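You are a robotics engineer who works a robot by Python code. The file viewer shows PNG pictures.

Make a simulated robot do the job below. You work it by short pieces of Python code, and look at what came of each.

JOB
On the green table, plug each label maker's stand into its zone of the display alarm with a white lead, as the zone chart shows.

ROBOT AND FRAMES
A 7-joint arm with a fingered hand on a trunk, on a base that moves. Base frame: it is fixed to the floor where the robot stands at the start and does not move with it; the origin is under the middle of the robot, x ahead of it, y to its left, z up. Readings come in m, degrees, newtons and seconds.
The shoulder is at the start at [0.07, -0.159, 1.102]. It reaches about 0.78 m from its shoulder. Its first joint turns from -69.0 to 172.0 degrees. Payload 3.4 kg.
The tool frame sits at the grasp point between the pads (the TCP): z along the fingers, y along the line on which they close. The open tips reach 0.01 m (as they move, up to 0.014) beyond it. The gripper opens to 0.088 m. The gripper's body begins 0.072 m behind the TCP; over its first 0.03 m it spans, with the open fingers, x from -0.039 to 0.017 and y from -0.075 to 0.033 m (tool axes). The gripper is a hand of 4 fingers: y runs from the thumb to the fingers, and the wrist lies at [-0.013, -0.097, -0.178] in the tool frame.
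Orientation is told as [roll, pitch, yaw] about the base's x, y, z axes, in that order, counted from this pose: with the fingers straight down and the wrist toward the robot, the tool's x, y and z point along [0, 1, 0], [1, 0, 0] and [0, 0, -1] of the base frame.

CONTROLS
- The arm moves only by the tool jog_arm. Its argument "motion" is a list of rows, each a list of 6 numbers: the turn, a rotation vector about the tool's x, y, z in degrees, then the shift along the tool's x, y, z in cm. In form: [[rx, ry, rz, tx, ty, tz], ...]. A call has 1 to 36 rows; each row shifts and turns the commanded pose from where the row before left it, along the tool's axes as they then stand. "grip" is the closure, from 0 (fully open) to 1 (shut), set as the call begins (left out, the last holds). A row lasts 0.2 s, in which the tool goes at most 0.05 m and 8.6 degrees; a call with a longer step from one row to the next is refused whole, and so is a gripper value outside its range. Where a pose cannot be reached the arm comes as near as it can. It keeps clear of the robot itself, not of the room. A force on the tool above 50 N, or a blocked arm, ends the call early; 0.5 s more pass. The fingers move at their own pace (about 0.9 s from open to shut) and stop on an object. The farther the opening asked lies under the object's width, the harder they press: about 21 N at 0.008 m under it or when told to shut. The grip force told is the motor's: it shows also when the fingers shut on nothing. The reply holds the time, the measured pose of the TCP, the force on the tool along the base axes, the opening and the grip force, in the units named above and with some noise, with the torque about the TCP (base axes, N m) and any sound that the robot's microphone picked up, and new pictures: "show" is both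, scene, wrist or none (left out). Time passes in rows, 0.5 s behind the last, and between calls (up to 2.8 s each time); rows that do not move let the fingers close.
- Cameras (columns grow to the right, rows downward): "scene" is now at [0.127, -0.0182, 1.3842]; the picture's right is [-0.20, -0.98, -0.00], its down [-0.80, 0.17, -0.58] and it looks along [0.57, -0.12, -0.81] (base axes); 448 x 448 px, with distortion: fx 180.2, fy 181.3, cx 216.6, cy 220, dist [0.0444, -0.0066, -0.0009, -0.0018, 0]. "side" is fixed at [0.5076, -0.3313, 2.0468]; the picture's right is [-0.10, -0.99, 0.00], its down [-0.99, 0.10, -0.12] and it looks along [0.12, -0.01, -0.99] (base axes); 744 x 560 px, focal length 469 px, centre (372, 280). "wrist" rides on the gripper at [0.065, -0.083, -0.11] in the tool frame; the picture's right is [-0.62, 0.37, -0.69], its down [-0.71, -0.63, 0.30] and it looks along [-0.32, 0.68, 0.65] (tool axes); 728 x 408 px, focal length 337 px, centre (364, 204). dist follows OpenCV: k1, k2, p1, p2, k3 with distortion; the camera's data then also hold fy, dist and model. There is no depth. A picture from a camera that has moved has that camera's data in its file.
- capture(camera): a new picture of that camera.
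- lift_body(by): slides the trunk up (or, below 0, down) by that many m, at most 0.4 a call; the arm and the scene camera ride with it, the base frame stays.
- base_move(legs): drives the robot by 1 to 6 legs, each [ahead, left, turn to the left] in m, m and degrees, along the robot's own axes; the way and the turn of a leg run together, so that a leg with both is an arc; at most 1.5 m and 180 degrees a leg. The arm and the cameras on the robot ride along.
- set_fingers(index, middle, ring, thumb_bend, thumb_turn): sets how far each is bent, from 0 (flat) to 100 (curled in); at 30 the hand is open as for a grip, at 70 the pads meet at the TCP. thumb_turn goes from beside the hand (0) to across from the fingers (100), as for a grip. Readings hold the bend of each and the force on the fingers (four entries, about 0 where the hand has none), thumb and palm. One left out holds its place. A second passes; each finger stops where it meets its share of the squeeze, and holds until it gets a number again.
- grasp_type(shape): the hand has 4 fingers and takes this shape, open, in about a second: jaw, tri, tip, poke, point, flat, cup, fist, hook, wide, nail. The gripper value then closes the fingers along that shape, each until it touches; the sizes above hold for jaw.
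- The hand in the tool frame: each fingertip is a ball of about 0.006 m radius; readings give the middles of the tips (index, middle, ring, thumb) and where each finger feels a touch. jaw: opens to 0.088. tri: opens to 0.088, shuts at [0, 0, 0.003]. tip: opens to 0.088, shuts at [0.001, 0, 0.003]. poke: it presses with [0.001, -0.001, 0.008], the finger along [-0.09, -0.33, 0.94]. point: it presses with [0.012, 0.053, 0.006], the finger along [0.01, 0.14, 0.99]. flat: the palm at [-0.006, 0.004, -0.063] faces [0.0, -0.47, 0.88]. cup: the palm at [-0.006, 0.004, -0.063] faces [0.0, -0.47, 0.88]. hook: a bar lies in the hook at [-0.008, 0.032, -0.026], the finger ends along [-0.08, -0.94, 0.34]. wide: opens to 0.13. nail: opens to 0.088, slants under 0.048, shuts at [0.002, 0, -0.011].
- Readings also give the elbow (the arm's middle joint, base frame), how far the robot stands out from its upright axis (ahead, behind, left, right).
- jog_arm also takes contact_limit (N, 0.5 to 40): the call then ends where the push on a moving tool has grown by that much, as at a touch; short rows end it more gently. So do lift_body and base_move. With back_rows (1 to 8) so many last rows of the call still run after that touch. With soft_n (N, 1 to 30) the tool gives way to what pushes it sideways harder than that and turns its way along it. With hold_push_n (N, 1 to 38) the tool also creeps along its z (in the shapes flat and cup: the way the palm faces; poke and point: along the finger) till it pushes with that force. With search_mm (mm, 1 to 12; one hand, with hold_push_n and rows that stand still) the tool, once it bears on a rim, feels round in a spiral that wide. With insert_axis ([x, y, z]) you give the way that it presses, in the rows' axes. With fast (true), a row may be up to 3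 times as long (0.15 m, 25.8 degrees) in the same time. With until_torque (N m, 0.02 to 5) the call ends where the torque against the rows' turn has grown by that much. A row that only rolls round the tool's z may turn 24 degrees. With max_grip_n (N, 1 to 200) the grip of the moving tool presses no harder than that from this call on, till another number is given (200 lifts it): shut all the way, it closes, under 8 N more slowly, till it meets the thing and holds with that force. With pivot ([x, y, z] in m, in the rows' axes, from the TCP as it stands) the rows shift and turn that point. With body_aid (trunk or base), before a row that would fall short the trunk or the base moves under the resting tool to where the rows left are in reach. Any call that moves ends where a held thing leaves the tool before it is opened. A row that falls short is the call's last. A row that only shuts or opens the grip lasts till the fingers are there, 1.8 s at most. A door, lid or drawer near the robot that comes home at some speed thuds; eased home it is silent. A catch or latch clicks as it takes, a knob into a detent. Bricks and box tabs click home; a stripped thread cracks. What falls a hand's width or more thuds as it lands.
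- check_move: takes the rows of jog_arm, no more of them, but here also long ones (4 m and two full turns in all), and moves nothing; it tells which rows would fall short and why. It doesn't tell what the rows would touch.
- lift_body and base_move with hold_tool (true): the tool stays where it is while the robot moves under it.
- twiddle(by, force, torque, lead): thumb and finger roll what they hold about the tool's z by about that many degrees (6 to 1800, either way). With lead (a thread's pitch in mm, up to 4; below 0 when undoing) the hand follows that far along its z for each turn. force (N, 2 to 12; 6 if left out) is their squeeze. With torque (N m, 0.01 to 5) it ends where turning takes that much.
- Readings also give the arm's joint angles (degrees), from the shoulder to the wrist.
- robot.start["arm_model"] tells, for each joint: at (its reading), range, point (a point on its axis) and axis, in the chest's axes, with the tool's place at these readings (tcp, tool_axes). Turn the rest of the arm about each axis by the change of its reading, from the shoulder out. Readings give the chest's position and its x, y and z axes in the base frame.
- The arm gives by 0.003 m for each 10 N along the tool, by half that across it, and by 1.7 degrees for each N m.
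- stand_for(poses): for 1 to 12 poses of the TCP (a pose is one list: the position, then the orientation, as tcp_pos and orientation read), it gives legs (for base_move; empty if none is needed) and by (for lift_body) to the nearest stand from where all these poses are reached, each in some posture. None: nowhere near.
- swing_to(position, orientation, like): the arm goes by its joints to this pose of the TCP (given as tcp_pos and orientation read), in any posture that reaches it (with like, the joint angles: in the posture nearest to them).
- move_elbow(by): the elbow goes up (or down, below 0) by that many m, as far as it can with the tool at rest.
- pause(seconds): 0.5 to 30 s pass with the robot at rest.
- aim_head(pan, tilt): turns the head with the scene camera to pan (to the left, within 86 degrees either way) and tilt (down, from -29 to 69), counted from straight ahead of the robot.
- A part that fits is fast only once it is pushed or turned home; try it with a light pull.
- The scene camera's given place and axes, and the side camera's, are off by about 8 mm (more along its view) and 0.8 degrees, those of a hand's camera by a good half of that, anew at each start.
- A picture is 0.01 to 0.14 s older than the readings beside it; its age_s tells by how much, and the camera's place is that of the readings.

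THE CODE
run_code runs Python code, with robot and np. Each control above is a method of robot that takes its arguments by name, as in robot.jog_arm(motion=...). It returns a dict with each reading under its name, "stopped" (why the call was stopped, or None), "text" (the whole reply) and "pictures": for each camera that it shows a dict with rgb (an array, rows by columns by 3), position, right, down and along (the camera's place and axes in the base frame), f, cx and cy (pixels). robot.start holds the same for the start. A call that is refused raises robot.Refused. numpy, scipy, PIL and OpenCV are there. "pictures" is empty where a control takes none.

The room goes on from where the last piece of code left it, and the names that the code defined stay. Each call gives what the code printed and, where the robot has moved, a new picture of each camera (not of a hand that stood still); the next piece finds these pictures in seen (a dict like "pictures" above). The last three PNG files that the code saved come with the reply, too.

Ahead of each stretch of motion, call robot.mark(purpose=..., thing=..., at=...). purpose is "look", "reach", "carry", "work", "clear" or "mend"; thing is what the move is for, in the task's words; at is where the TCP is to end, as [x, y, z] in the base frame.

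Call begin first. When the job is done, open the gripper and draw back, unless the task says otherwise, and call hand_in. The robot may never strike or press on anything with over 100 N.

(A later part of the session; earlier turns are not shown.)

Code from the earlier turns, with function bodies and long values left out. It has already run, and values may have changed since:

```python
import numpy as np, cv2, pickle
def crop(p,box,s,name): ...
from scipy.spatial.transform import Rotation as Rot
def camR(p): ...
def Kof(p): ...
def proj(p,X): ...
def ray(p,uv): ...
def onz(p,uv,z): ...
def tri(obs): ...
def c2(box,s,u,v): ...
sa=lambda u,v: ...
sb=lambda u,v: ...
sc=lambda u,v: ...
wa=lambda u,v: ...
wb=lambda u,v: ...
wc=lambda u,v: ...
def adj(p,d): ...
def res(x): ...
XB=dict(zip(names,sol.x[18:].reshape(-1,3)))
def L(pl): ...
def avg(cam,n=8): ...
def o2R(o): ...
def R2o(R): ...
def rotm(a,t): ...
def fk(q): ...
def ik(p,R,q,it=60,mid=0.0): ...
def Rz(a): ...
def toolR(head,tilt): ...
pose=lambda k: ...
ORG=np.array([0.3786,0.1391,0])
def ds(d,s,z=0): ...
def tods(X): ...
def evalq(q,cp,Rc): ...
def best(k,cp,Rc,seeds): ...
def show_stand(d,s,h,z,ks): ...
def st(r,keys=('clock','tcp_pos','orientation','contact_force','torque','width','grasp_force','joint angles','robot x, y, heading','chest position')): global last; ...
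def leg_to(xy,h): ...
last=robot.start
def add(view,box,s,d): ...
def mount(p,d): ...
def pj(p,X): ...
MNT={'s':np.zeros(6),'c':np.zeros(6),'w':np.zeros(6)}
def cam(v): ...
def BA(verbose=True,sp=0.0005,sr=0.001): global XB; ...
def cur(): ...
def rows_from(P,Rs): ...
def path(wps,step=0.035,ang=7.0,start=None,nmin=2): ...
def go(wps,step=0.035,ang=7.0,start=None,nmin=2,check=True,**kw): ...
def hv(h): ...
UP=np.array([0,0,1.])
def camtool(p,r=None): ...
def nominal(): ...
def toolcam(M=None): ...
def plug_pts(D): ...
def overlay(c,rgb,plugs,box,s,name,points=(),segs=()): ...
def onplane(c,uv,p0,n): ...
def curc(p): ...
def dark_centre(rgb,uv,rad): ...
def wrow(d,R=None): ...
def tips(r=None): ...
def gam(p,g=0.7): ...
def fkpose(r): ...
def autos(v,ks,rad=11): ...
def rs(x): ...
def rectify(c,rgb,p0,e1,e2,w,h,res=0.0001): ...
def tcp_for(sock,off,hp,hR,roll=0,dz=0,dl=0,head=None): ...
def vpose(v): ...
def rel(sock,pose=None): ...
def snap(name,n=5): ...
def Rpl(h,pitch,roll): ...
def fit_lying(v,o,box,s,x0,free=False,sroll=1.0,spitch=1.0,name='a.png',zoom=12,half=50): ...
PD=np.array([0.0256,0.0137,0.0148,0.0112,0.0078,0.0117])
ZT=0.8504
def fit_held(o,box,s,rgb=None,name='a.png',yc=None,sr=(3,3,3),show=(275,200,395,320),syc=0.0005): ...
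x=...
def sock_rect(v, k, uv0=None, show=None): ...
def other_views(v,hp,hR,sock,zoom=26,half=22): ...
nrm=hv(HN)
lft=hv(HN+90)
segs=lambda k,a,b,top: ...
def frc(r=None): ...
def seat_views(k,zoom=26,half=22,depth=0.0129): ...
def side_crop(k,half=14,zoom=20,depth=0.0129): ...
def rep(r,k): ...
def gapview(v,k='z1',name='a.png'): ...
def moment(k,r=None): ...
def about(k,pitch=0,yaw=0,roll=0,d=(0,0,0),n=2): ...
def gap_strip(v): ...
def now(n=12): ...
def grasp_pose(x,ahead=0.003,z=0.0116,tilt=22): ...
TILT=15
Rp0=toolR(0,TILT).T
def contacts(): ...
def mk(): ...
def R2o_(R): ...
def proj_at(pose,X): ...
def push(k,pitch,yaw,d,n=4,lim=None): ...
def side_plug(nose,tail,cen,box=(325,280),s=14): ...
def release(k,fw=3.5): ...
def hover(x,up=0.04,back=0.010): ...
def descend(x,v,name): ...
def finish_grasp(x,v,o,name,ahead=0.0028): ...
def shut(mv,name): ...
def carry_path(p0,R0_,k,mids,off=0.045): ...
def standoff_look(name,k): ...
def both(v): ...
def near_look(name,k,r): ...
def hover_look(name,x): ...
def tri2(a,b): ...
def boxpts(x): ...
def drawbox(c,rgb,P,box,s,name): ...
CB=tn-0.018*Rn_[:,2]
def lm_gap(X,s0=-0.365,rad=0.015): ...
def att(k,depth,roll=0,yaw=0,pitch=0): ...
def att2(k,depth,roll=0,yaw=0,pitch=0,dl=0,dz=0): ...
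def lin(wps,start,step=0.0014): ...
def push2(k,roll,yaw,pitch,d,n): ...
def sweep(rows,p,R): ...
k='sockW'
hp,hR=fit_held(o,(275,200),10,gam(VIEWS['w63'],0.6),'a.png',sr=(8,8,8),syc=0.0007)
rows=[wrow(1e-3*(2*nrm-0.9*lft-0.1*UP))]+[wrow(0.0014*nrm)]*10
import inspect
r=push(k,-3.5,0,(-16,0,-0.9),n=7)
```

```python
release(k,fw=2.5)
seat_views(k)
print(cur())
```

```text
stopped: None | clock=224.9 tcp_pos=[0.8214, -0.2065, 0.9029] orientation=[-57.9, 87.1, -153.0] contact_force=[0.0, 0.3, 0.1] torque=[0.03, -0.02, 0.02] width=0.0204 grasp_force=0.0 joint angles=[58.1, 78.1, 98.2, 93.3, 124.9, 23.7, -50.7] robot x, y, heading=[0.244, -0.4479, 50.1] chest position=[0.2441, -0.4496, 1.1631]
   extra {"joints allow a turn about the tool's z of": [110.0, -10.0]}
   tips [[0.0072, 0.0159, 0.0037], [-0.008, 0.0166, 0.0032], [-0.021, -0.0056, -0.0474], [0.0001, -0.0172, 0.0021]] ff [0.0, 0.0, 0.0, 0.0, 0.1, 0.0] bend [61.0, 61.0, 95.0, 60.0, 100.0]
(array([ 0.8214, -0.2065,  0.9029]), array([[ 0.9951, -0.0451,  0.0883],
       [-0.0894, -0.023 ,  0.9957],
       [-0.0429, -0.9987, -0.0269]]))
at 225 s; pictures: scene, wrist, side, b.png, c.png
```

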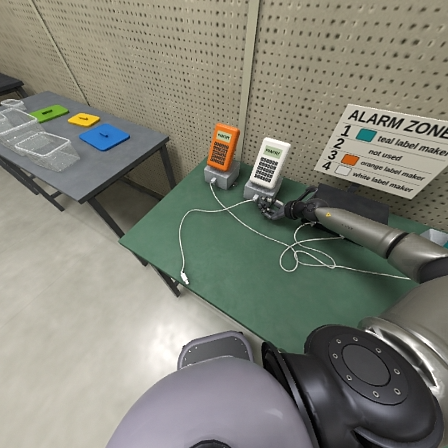

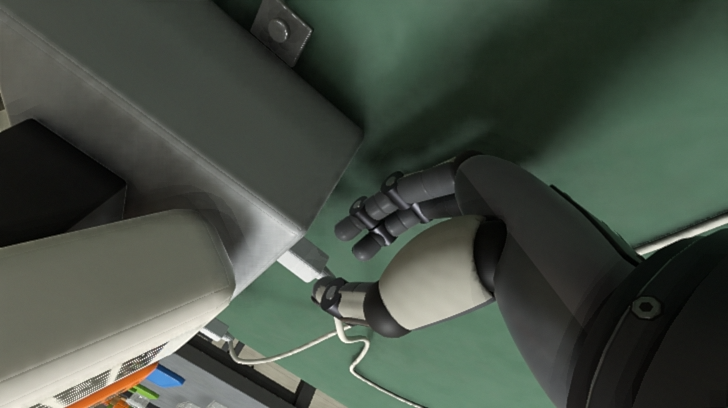

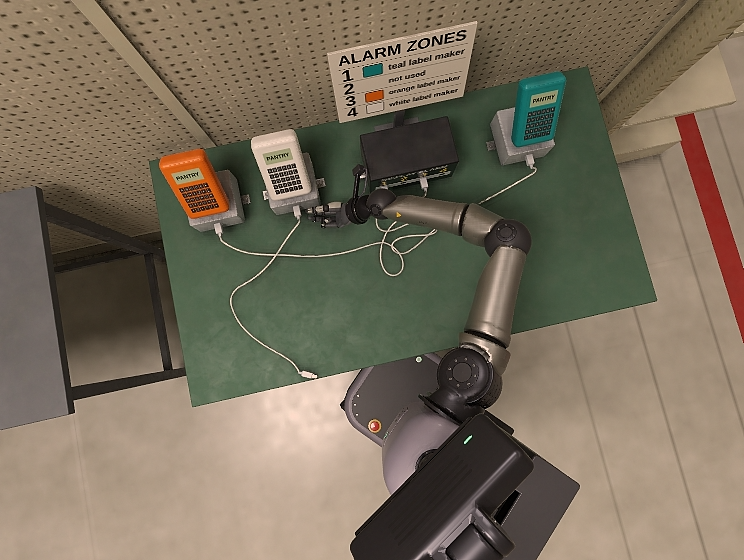

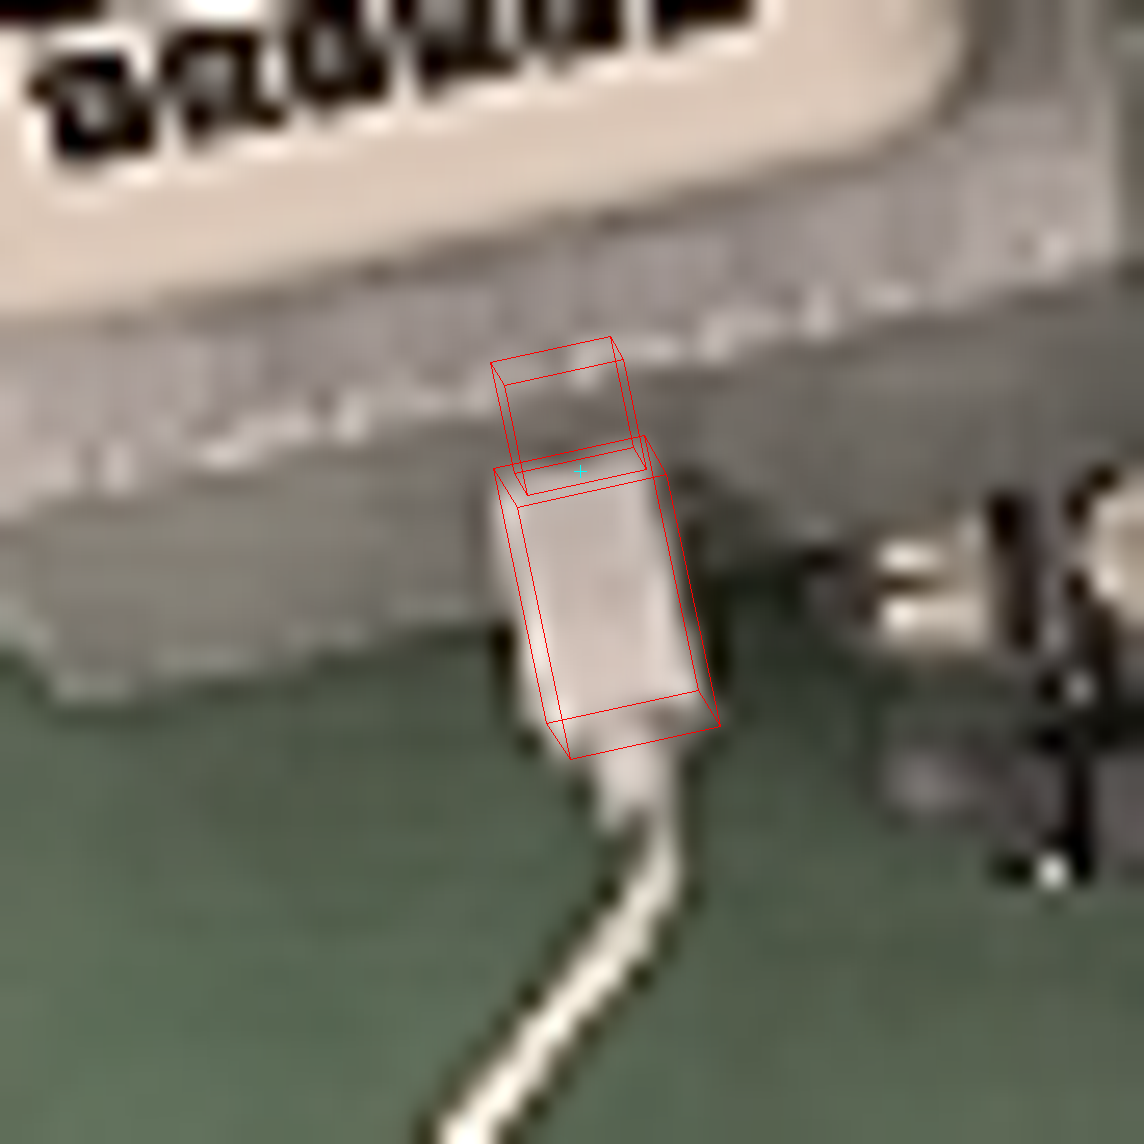

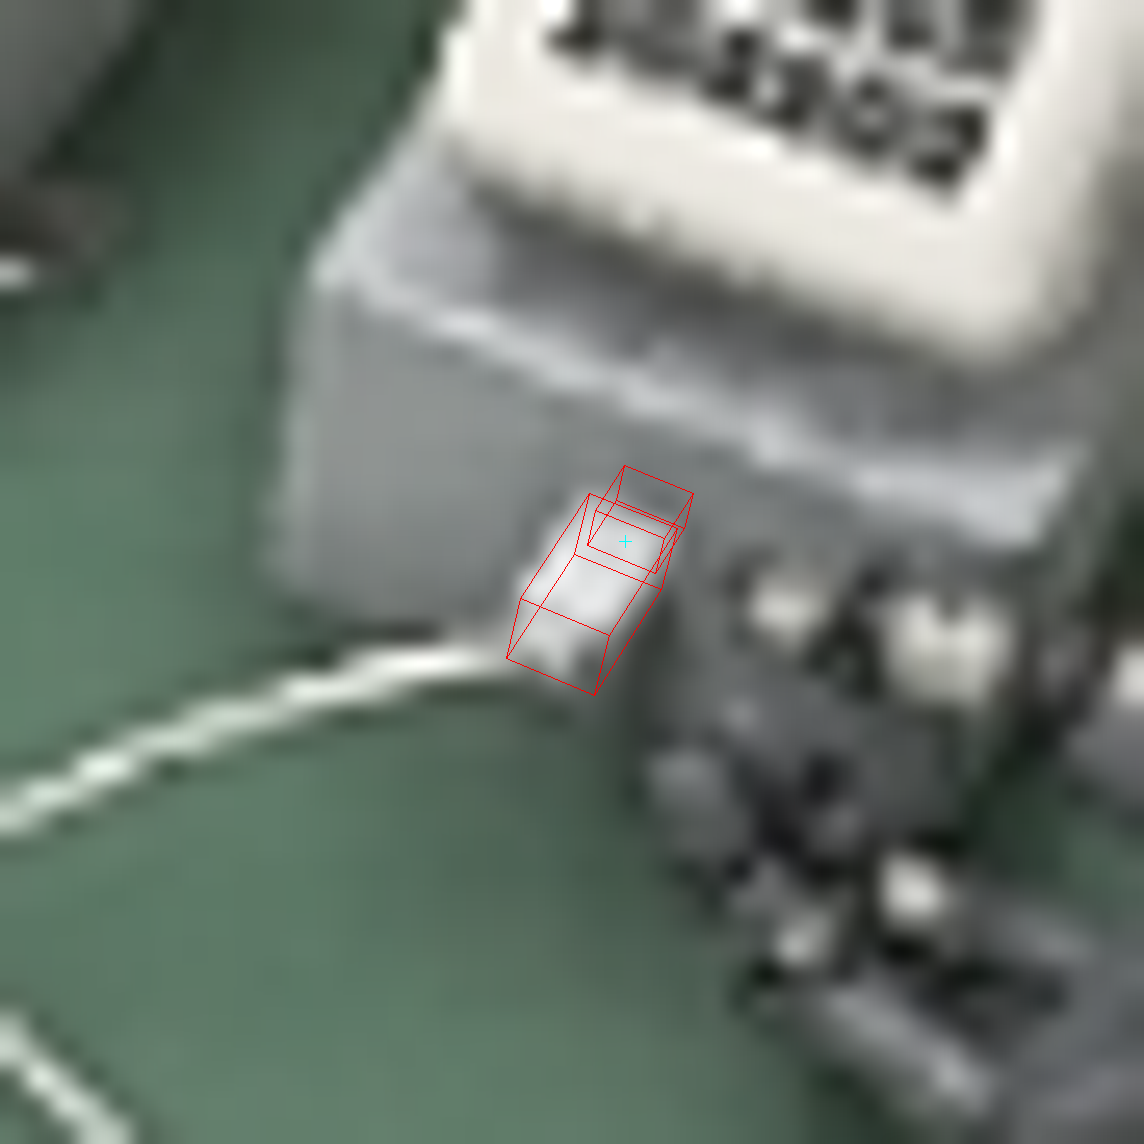

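```python
import inspect, types
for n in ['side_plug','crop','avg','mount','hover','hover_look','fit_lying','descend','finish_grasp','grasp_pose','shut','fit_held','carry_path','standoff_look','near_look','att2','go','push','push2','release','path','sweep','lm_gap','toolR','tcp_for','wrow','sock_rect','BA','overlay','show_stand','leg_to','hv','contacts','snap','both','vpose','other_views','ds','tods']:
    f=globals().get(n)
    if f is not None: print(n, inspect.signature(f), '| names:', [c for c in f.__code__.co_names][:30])
q,_=avg('side',10); cs=mount(q,MNT['s'])
print(type(q), type(_))
```

```text
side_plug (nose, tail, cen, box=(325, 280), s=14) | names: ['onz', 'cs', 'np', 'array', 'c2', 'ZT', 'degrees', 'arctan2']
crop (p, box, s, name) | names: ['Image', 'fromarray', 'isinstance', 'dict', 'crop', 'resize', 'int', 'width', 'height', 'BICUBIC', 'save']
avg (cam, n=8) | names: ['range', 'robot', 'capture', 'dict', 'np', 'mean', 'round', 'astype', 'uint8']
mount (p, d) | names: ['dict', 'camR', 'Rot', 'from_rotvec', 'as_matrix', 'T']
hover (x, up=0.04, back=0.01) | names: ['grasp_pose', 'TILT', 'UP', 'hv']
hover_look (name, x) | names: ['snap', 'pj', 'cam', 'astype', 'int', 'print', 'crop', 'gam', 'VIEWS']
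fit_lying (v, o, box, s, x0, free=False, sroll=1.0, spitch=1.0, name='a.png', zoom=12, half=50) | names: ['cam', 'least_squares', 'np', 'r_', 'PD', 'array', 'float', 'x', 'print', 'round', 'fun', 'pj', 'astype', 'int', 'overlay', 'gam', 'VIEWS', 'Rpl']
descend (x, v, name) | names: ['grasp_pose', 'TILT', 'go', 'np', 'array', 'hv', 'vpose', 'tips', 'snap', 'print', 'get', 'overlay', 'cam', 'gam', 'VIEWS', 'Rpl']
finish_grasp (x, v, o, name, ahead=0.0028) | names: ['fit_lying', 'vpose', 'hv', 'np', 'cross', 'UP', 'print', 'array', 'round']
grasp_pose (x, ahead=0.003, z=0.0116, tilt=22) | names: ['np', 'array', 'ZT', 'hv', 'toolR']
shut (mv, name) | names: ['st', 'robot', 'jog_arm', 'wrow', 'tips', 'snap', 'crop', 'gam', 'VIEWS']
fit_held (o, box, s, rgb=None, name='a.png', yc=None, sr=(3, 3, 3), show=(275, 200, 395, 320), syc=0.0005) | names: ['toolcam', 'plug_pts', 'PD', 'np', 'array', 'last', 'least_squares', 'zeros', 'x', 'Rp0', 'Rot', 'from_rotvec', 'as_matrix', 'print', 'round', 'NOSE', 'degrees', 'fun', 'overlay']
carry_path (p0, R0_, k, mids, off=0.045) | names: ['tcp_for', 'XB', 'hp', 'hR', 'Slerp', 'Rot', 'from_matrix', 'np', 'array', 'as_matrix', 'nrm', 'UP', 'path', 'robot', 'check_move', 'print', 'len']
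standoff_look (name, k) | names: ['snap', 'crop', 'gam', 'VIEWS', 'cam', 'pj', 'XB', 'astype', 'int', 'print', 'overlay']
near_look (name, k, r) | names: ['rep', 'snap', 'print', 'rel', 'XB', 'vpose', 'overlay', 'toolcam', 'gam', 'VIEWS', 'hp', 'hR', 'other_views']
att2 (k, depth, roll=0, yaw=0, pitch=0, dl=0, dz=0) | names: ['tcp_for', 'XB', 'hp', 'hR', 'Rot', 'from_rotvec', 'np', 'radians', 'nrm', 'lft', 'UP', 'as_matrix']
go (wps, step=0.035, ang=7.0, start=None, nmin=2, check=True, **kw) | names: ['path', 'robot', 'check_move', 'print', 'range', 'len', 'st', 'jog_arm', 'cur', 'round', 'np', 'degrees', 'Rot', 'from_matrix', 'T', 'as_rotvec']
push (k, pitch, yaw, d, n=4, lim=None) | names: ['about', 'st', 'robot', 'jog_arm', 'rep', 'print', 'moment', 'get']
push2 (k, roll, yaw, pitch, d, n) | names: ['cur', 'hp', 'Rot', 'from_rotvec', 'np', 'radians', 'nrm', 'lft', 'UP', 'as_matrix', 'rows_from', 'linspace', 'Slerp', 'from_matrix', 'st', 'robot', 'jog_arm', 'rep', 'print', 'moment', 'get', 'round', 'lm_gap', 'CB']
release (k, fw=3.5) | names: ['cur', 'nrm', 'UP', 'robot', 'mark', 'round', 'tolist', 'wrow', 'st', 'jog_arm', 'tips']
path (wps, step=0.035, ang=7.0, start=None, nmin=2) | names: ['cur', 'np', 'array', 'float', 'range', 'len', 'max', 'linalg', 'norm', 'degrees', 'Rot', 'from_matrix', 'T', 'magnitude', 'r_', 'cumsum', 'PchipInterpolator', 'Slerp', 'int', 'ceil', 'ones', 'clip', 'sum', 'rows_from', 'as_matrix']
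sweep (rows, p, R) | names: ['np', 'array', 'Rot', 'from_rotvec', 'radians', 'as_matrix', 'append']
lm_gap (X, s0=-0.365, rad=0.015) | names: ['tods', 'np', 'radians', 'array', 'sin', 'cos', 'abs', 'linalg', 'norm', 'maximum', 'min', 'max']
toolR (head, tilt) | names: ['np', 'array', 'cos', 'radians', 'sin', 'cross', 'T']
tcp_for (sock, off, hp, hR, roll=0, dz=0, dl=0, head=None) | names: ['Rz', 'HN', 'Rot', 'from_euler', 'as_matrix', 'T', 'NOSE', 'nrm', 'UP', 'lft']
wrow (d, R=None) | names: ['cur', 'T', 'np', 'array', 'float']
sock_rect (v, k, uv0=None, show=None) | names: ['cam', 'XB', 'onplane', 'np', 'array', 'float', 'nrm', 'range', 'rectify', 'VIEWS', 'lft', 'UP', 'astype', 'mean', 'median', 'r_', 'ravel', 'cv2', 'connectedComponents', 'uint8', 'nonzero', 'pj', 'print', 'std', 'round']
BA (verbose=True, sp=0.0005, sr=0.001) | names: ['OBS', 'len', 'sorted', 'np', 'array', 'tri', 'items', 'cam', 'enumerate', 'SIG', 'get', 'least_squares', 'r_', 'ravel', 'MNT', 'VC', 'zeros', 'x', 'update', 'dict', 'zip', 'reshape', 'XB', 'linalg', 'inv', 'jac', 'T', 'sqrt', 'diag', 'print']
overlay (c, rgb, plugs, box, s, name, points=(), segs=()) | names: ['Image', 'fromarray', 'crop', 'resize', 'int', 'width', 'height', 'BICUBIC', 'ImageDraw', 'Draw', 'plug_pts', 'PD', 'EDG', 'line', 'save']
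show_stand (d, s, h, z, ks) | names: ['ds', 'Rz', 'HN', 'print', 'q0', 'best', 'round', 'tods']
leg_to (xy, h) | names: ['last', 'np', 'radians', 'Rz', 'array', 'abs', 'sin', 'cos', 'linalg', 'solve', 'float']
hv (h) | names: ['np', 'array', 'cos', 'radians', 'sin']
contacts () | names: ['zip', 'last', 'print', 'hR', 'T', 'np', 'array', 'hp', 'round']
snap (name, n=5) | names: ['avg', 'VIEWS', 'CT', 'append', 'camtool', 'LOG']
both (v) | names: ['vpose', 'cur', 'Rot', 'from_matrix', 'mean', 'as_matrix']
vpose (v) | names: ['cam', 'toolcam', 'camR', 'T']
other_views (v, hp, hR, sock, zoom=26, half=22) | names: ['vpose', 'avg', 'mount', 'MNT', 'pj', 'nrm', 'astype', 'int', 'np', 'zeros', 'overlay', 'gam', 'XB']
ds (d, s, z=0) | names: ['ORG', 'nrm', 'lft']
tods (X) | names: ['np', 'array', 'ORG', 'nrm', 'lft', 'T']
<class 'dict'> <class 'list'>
at 225 s; pictures: none, as the robot has not moved
```

```python
crop(q,(285,350,335,400),20,'a.png')
qs,_=avg('scene',10); c_sc=mount(qs,MNT['c']) if 'c' in MNT else None
print(MNT.keys())
crop(qs,(160,252,210,302),20,'b.png')
print(x, PD, CB, ORG)
```

```text
dict_keys(['s', 'c', 'w'])
0.012 [0.0256 0.0137 0.0148 0.0112 0.0078 0.0117] [ 0.0712 -0.0954 -0.1221] [0.3786 0.1391 0.    ]
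at 225 s; pictures: a.png, b.png
```

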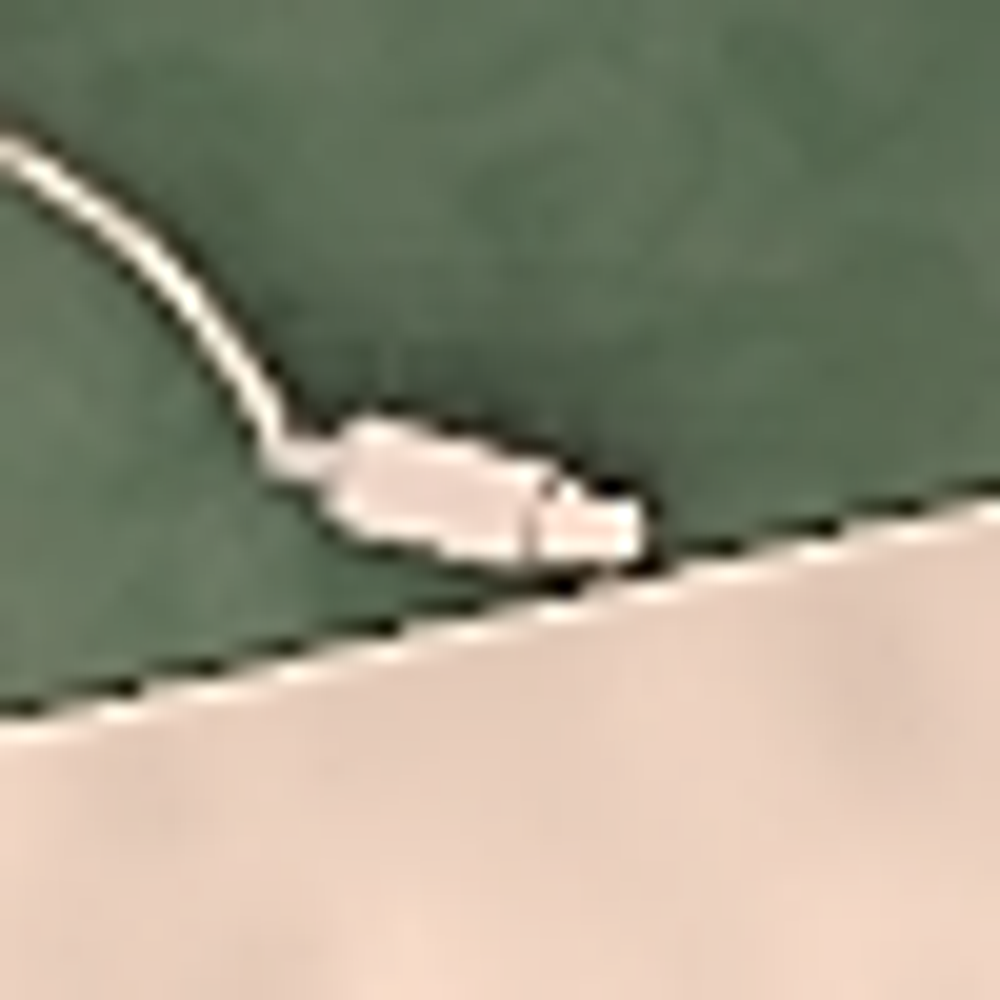

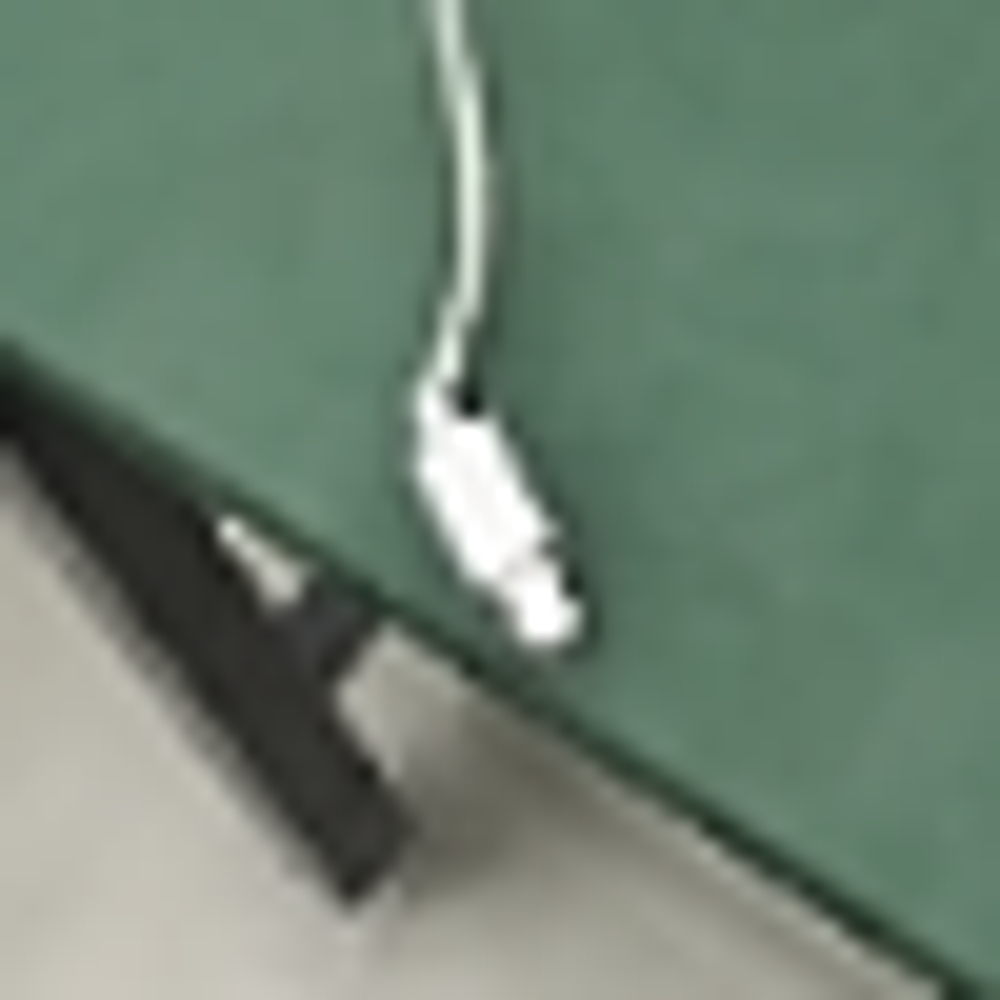

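```python
x=side_plug((640,532),(275,452),(440,494),(285,350),20)
print(x)
print(tods(np.array([x[0],x[1],ZT])))
pg,Rg=grasp_pose(x,0.003,0.0116,TILT)
print(pg,Rg)
ph,Rh=hover(x); print(ph)
p0,R0_=cur()
print(np.degrees(Rot.from_matrix(R0_.T@Rh).as_rotvec()), np.degrees(Rot.from_matrix(Rh@R0_.T).as_rotvec()))
print('wrist at grasp', pg+Rg@np.array([-0.013,-0.097,-0.178]), 'cam', pg+Rg@CB)
print(last['text'])
```

```text
[   0.4275   -0.1587    0.858  -107.8011    0.        0.    ]
[ 0.0125 -0.3015  0.8504]
[ 0.4284 -0.1558  0.862 ] [[-0.2953 -0.9521 -0.0791]
 [-0.9197  0.3057 -0.2464]
 [ 0.2588  0.     -0.9659]]
[ 0.4315 -0.1463  0.9022]
[-71.8634  89.0201  71.5907] [-69.2017  75.6641 -87.7509]
wrist at grasp [ 0.5387 -0.1296  1.0306] cam [ 0.5078 -0.2204  0.9983]
clock: 224.9
tcp_pos: [0.8214, -0.2065, 0.9029]
orientation: [-57.9, 87.1, -153.0]
contact_force: [0.0, 0.3, 0.1]
torque: [0.03, -0.02, 0.02]
width: 0.0204
grasp_force: 0.0
shape: tri
bend: [61.0, 61.0, 95.0, 60.0, 100.0]
finger forces: [0.0, 0.0, 0.0, 0.0, 0.1, 0.0]
fingertips: [[0.0072, 0.0159, 0.0037], [-0.008, 0.0166, 0.0032], [-0.021, -0.0056, -0.0474], [0.0001, -0.0172, 0.0021]]
joint angles: [58.1, 78.1, 98.2, 93.3, 124.9, 23.7, -50.7]
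elbow: [0.6609, -0.6147, 1.1224]
joints allow a turn about the tool's z of: [110.0, -10.0]
trunk travel left (down, up): [-0.786, 0.054]
robot x, y, heading: [0.244, -0.4479, 50.1]
stands out: [0.575, 0.245, 0.258, 0.487]
chest position: [0.2441, -0.4496, 1.1631]
chest axes: [[0.6459, 0.7635, -0.0005], [-0.7635, 0.6459, 0.0018], [0.0017, -0.0008, 1.0]]
head pan, tilt: [-11.6, 54.5]
at 225 s; pictures: none, as the robot has not moved
```

```python
from scipy.spatial.transform import Slerp
p0,R0_=cur()
sl=Slerp([0,1],Rot.from_matrix([R0_,Rh]))
wp=[(p0-0.045*nrm+0.025*UP-0.004*lft,sl(0.02).as_matrix()),
    (np.array([0.68,-0.205,0.965]),sl(0.30).as_matrix()),
    (np.array([0.54,-0.17,0.965]),sl(0.72).as_matrix()),
    (ph+np.array([0.015,0,0.025]),sl(0.96).as_matrix()),
    (ph,Rh)]
rows=path(wp,0.04,7.0,(p0,R0_))
print(len(rows))
c=robot.check_move(motion=rows); print(c['text'] if isinstance(c,dict) else c)
for (p,R) in sweep(rows,p0,R0_):
    cb=p+R@CB; w=p+R@np.array([-0.013,-0.097,-0.178])
    print(p.round(3), 'cam',tods(cb).round(3), 'gap',round(lm_gap(cb),3),'wrist',tods(w).round(3))
```

```text
23
every row is in reach
fingertips at the last pose, as now bent (base frame): [[0.416, -0.147, 0.902], [0.421, -0.133, 0.899], [0.45, -0.116, 0.943], [0.45, -0.151, 0.902]]
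[ 0.807 -0.21   0.911] cam [ 0.431 -0.531  1.007] gap 0.105 wrist [ 0.337 -0.567  1.015]
[ 0.781 -0.216  0.926] cam [ 0.405 -0.533  1.023] gap 0.119 wrist [ 0.31  -0.567  1.032]
[ 0.759 -0.216  0.936] cam [ 0.38  -0.529  1.036] gap 0.132 wrist [ 0.284 -0.556  1.053]
[ 0.74  -0.214  0.946] cam [ 0.359 -0.524  1.049] gap 0.144 wrist [ 0.263 -0.543  1.074]
[ 0.724 -0.212  0.954] cam [ 0.341 -0.517  1.06 ] gap 0.156 wrist [ 0.246 -0.528  1.093]
[ 0.709 -0.21   0.96 ] cam [ 0.325 -0.511  1.07 ] gap 0.168 wrist [ 0.232 -0.512  1.11 ]
[ 0.694 -0.207  0.964] cam [ 0.309 -0.503  1.078] gap 0.179 wrist [ 0.219 -0.496  1.124]
[ 0.678 -0.205  0.965] cam [ 0.293 -0.496  1.082] gap 0.191 wrist [ 0.207 -0.479  1.134]
[ 0.662 -0.202  0.965] cam [ 0.276 -0.488  1.085] gap 0.202 wrist [ 0.197 -0.462  1.142]
[ 0.646 -0.198  0.965] cam [ 0.261 -0.479  1.089] gap 0.213 wrist [ 0.188 -0.445  1.149]
[ 0.63  -0.195  0.965] cam [ 0.247 -0.47   1.092] gap 0.224 wrist [ 0.18  -0.427  1.155]
[ 0.614 -0.19   0.965] cam [ 0.232 -0.46   1.094] gap 0.235 wrist [ 0.174 -0.409  1.16 ]
[ 0.598 -0.186  0.965] cam [ 0.219 -0.45   1.097] gap 0.246 wrist [ 0.17  -0.392  1.163]
[ 0.582 -0.181  0.965] cam [ 0.205 -0.44   1.099] gap 0.257 wrist [ 0.166 -0.375  1.166]
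[ 0.565 -0.177  0.965] cam [ 0.192 -0.429  1.1  ] gap 0.268 wrist [ 0.162 -0.359  1.166]
[ 0.548 -0.172  0.965] cam [ 0.178 -0.419  1.102] gap 0.28 wrist [ 0.159 -0.344  1.166]
[ 0.531 -0.167  0.965] cam [ 0.165 -0.409  1.102] gap 0.292 wrist [ 0.155 -0.329  1.163]
[ 0.512 -0.161  0.961] cam [ 0.15  -0.398  1.099] gap 0.303 wrist [ 0.151 -0.314  1.157]
[ 0.492 -0.155  0.954] cam [ 0.135 -0.386  1.093] gap 0.313 wrist [ 0.146 -0.301  1.145]
[ 0.473 -0.15   0.945] cam [ 0.121 -0.376  1.083] gap 0.322 wrist [ 0.142 -0.289  1.13 ]
[ 0.454 -0.147  0.933] cam [ 0.106 -0.369  1.07 ] gap 0.331 wrist [ 0.137 -0.281  1.111]
[ 0.439 -0.146  0.916] cam [ 0.094 -0.365  1.053] gap 0.336 wrist [ 0.133 -0.278  1.088]
[ 0.431 -0.146  0.902] cam [ 0.089 -0.363  1.039] gap 0.337 wrist [ 0.131 -0.277  1.071]
at 225 s; pictures: scene, wrist, side
```

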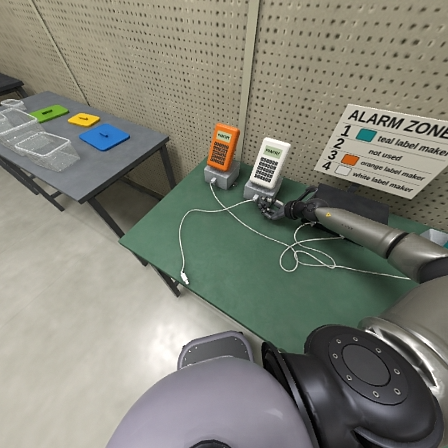

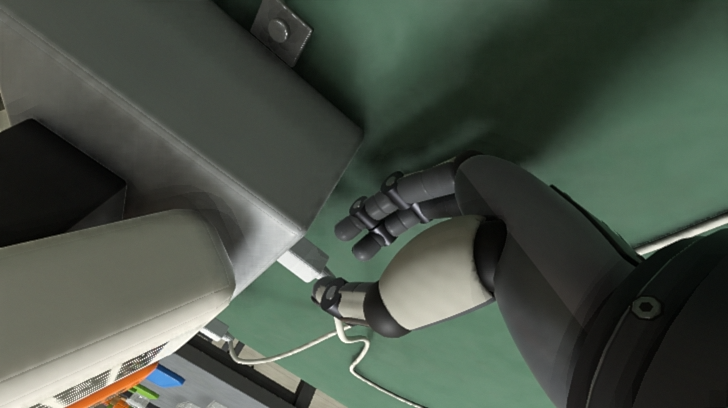

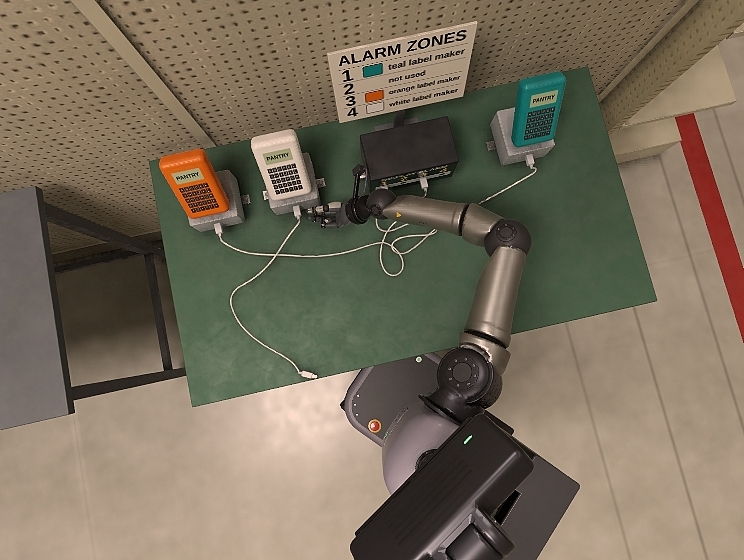

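```python
print('hp',hp,'hR',np.degrees(Rot.from_matrix(Rp0.T@hR).as_rotvec()))
hpn=np.array([0.002,0,0.005]); 
pz,Rz4=tcp_for(XB['z4'],0.045,hp,hR)
print(pz,Rz4)
print(att2('z4',-19,-1,dz=1.5))
print(att2('z4',14,0,0,3))
pe,Re=att2('z4',14,0,0,3)
print('cam gap',lm_gap(pe+Re@CB,-0.9653), tods(pe+Re@CB), tods(XB['z4']), tods(XB['sockW']))
print(np.degrees(Rot.from_matrix(Re@Rg.T).as_rotvec()))
```

```text
hp [ 0.0002 -0.001   0.0047] hR [-0.2526 -2.5449  3.204 ]
[ 0.8204 -0.5547  0.9002] [[ 0.9744  0.0654  0.2149]
 [ 0.0631 -0.9979  0.0172]
 [ 0.2156 -0.0032 -0.9765]]
(array([ 0.8466, -0.5552,  0.8963]), array([[ 0.994 , -0.0538,  0.0956],
       [-0.0969, -0.0209,  0.9951],
       [-0.0516, -0.9983, -0.026 ]]))
(array([ 0.8793, -0.5512,  0.8948]), array([[ 0.9896, -0.1077,  0.0948],
       [-0.0964, -0.01  ,  0.9953],
       [-0.1063, -0.9941, -0.0202]]))
cam gap 0.018580076276343123 [ 0.4667 -0.8807  0.9845] [ 0.4265 -0.7413  0.8957] [ 0.4266 -0.365   0.8954]
[ 71.4411 -74.1538  84.2266]
at 225 s; pictures: none, as the robot has not moved
```

```python
def relrow(a,b):
    (p1,R1),(p2,R2)=a,b
    return [float(v) for v in np.r_[np.degrees(Rot.from_matrix(R1.T@R2).as_rotvec()), 100*R1.T@(p2-p1)]]
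ps,Rs=att2('z4',-45,0,0,0,0,10)
sl2=Slerp([0,1],Rot.from_matrix([Rg,Rs]))
chain=[(p0,R0_)]+wp+[(pg,Rg),(pg+0.04*UP,Rg),(np.array([0.53,-0.25,0.95]),sl2(0.25).as_matrix()),(np.array([0.66,-0.42,0.95]),sl2(0.6).as_matrix()),(np.array([0.76,-0.54,0.925]),sl2(0.93).as_matrix()),(ps,Rs),att2('z4',0),att2('z4',14,0,0,3)]
pe,Re=att2('z4',10)
chain.append((pe-0.03*lft-0.01*nrm+0.008*UP,Re))
rr=[relrow(chain[i],chain[i+1]) for i in range(len(chain)-1)]
c=robot.check_move(motion=rr); print(c['text'])
print(lm_gap(chain[-1][0]+Re@CB,-0.9653))
```

```text
would fall short: row 9, 10, 11 (row 9: joint 4 at its end (1 is at the shoulder); short by 0.119 m and 27.0 degrees; another posture of the arm reaches the last pose; with body_aid the robot looks for a place from which the rows are in reach)
fingertips at the last pose, as now bent (base frame): [[0.875, -0.582, 0.887], [0.86, -0.58, 0.888], [0.844, -0.629, 0.911], [0.87, -0.582, 0.92]]
-0.0026459945209422464
at 225 s; pictures: scene, wrist, side
```

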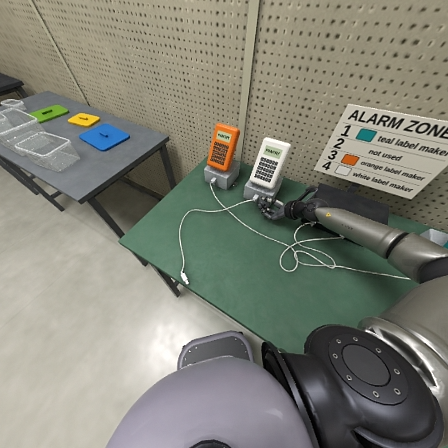

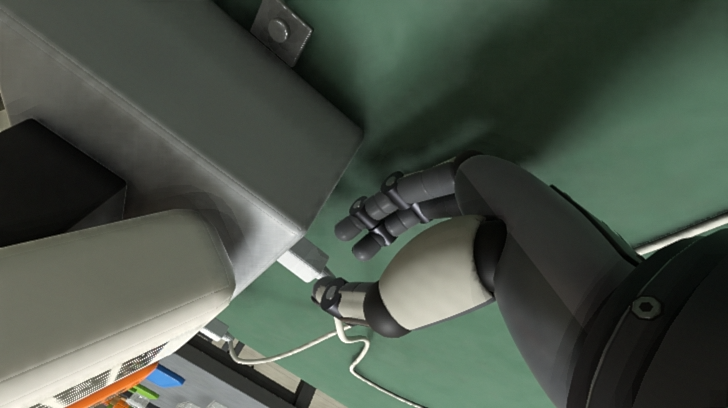

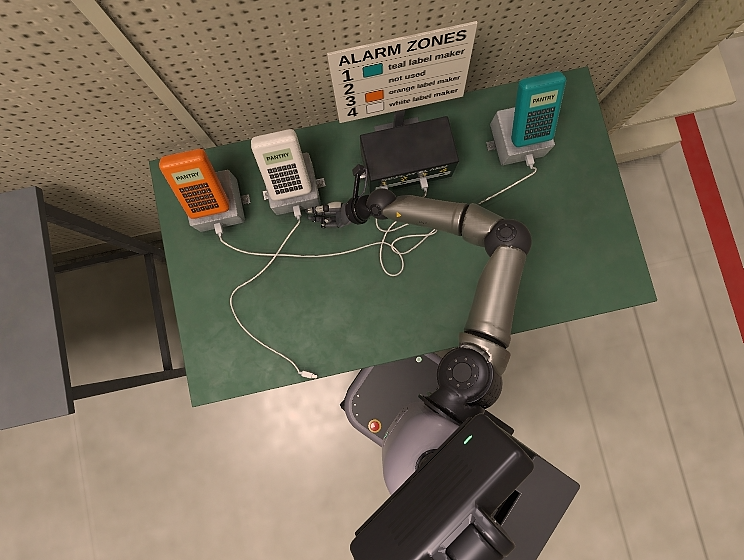

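```python
sh=np.array([0.244,-0.448,0])+Rz(50.1)@np.array([0.07,-0.159,0])+np.array([0,0,1.163])
WR=np.array([-0.013,-0.097,-0.178])
def tryc(mids):
    ch=[(p0,R0_)]+wp+[(pg,Rg),(pg+0.04*UP,Rg)]+[(np.array(m[:3]),sl2(m[3]).as_matrix()) for m in mids]+[(ps,Rs),att2('z4',0),att2('z4',14,0,0,3)]
    for p,R in ch[6:]:
        w=p+R@WR; print(tods(p).round(3),'wrist',tods(w).round(3),'dist',round(np.linalg.norm(w-sh),3),'cam',tods(p+R@CB).round(3))
    rr=[relrow(ch[i],ch[i+1]) for i in range(len(ch)-1)]
    c=robot.check_move(motion=rr); print(c['text'].split('\n')[0])
tryc([(0.53,-0.17,0.935,0.15),(0.66,-0.22,0.945,0.35),(0.76,-0.33,0.95,0.6),(0.80,-0.46,0.945,0.85)])
```

```text
[ 0.014 -0.299  0.862] wrist [ 0.126 -0.286  1.031] dist 0.41 cam [ 0.085 -0.373  0.998]
[ 0.014 -0.299  0.902] wrist [ 0.126 -0.286  1.071] dist 0.399 cam [ 0.085 -0.373  1.038]
[ 0.113 -0.325  0.935] wrist [ 0.183 -0.32   1.125] dist 0.39 cam [ 0.171 -0.406  1.073]
[ 0.236 -0.391  0.945] wrist [ 0.251 -0.414  1.146] dist 0.369 cam [ 0.28  -0.485  1.08 ]
[ 0.322 -0.512  0.95 ] wrist [ 0.284 -0.592  1.133] dist 0.333 cam [ 0.357 -0.625  1.072]
[ 0.346 -0.646  0.945] wrist [ 0.291 -0.787  1.08 ] dist 0.378 cam [ 0.386 -0.775  1.048]
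[ 0.354 -0.746  0.905] wrist [ 0.309 -0.917  1.004] dist 0.48 cam [ 0.403 -0.881  0.997]
[ 0.399 -0.746  0.895] wrist [ 0.354 -0.917  0.994] dist 0.517 cam [ 0.448 -0.881  0.987]
[ 0.413 -0.746  0.895] wrist [ 0.373 -0.917  0.996] dist 0.531 cam [ 0.467 -0.881  0.985]
every row is in reach
at 225 s; pictures: scene, wrist, side
```

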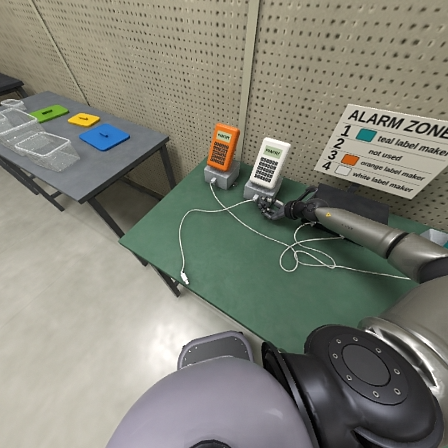

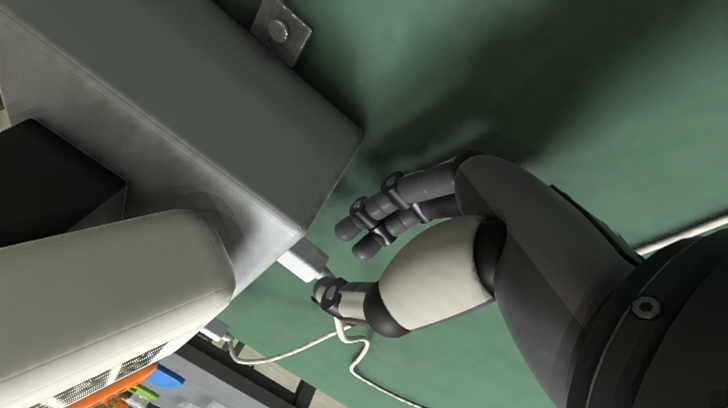

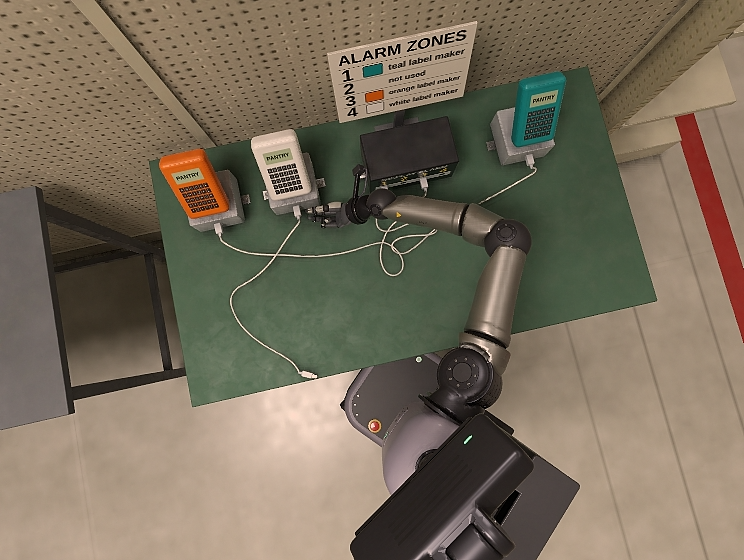

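```python
robot.mark(purpose='reach',thing="white lead's other plug",at=[round(float(v),4) for v in pg])
r=st(robot.jog_arm(motion=rows,grip=0.72))
box=hover_look('w66',x)
print(box)
```

```text
stopped: None | clock=230.5 tcp_pos=[0.4322, -0.1444, 0.9037] orientation=[15.0, -0.1, 162.0] contact_force=[0.0, -0.2, 0.3] torque=[0.03, -0.01, 0.04] width=0.0239 grasp_force=0.0 joint angles=[70.0, 30.5, 97.4, 99.9, 109.0, 73.1, 135.5] robot x, y, heading=[0.244, -0.4479, 50.1] chest position=[0.2442, -0.4492, 1.1645]
   extra {"joints allow a turn about the tool's z of": [30.0, -320.0]}
(235, 221, 335, 321)
(235, 221, 335, 321)
at 231 s; pictures: scene, wrist, side, a.png
```

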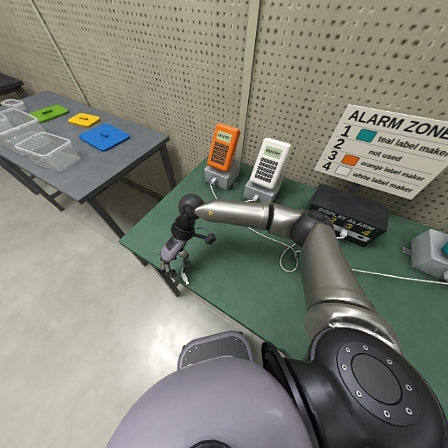

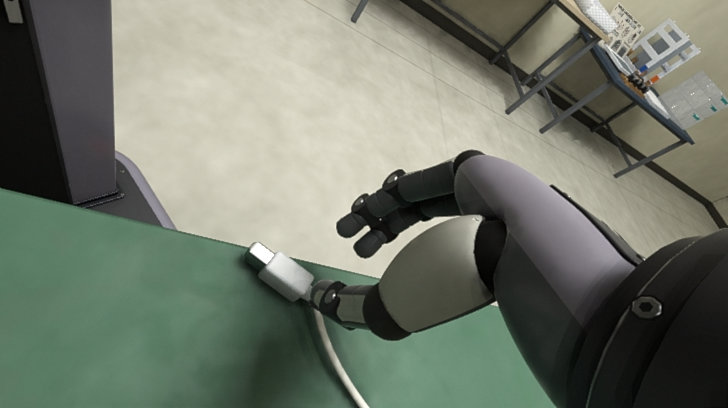

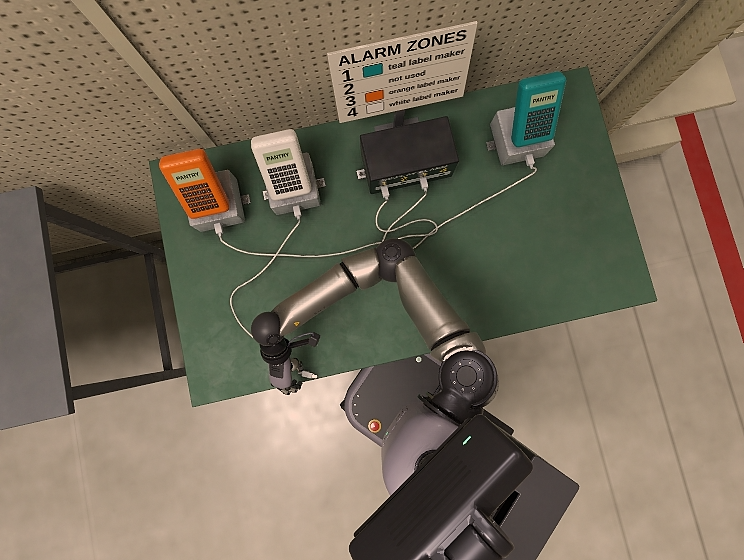

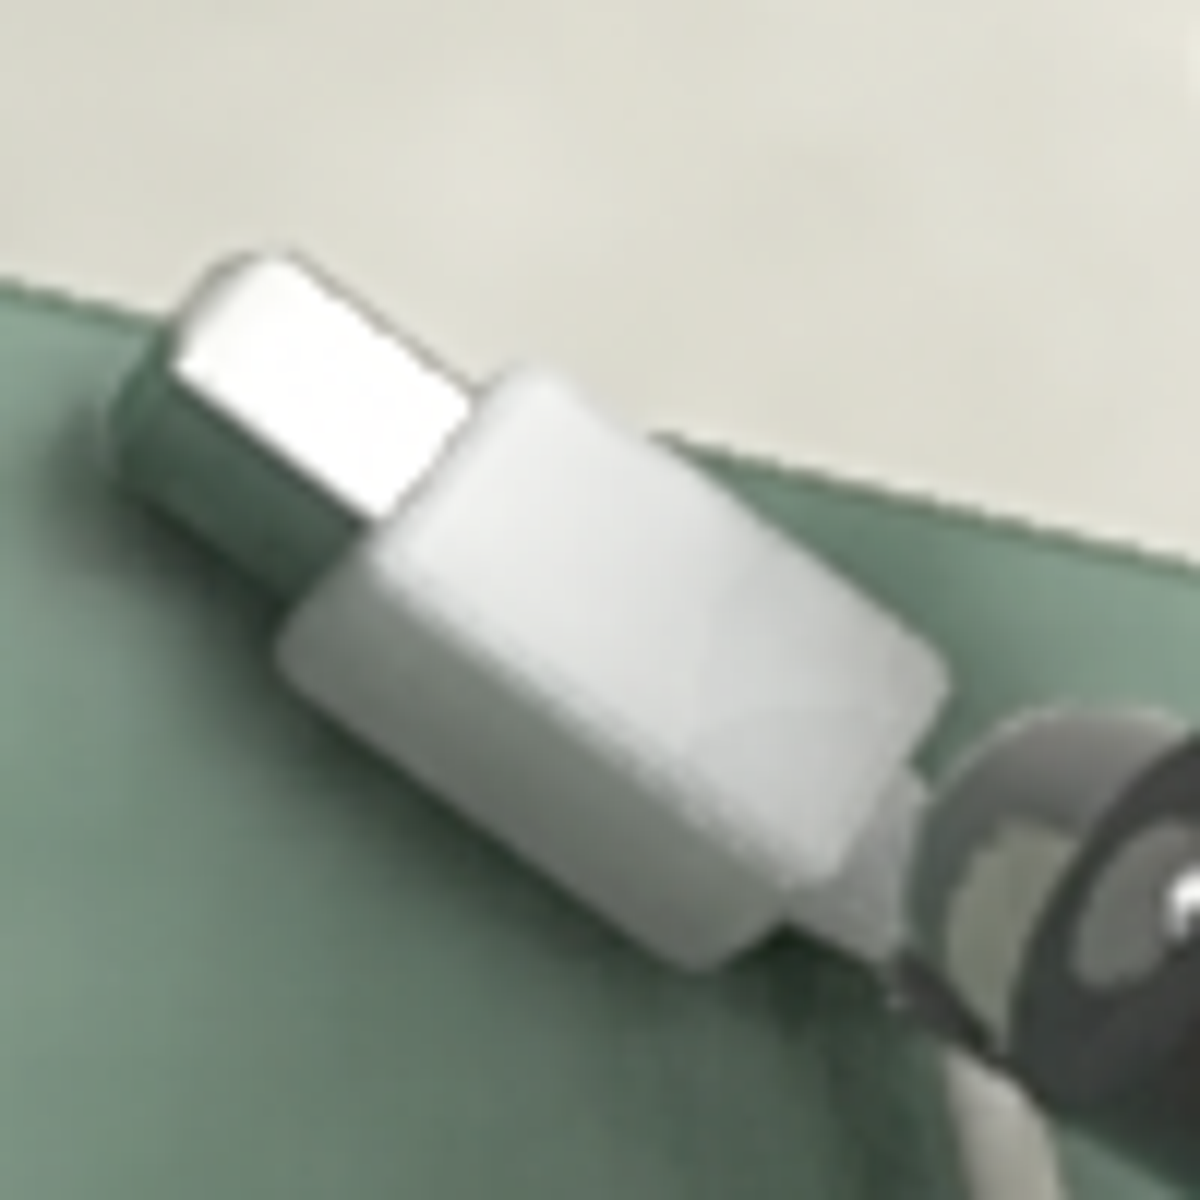

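```python
v='w66'
o={'Nrt':(262,230),'Nlt':(150,345),'Nlu':(85,445),'nlt':(378,523),'frt':(535,348),'flt':(365,555),'flu':(262,662),'brt':(962,680),'blt':(818,893),'blu':(700,985)}
x0=x.copy()
x=fit_lying(v,o,box,12,x0)
print(x, last['elbow'])
```

```text
lying [ 0.4286 -0.1622  0.859 ] head,pitch,roll [-108.5   -1.1    0.6] [] res [ 4.1  2.8  6.1  4.5  4.   3.   0.2 -1.6 -2.9 -3.6 -3.  -0.3 -3.  -0.2 -1.6 -4.1 -1.6  0.7 -3.4 -0.6  2.8 -1.1  0.6]
[   0.4286   -0.1622    0.859  -108.539    -1.0799    0.6255] [0.6565, -0.3877, 1.0795]
at 231 s; pictures: a.png
```

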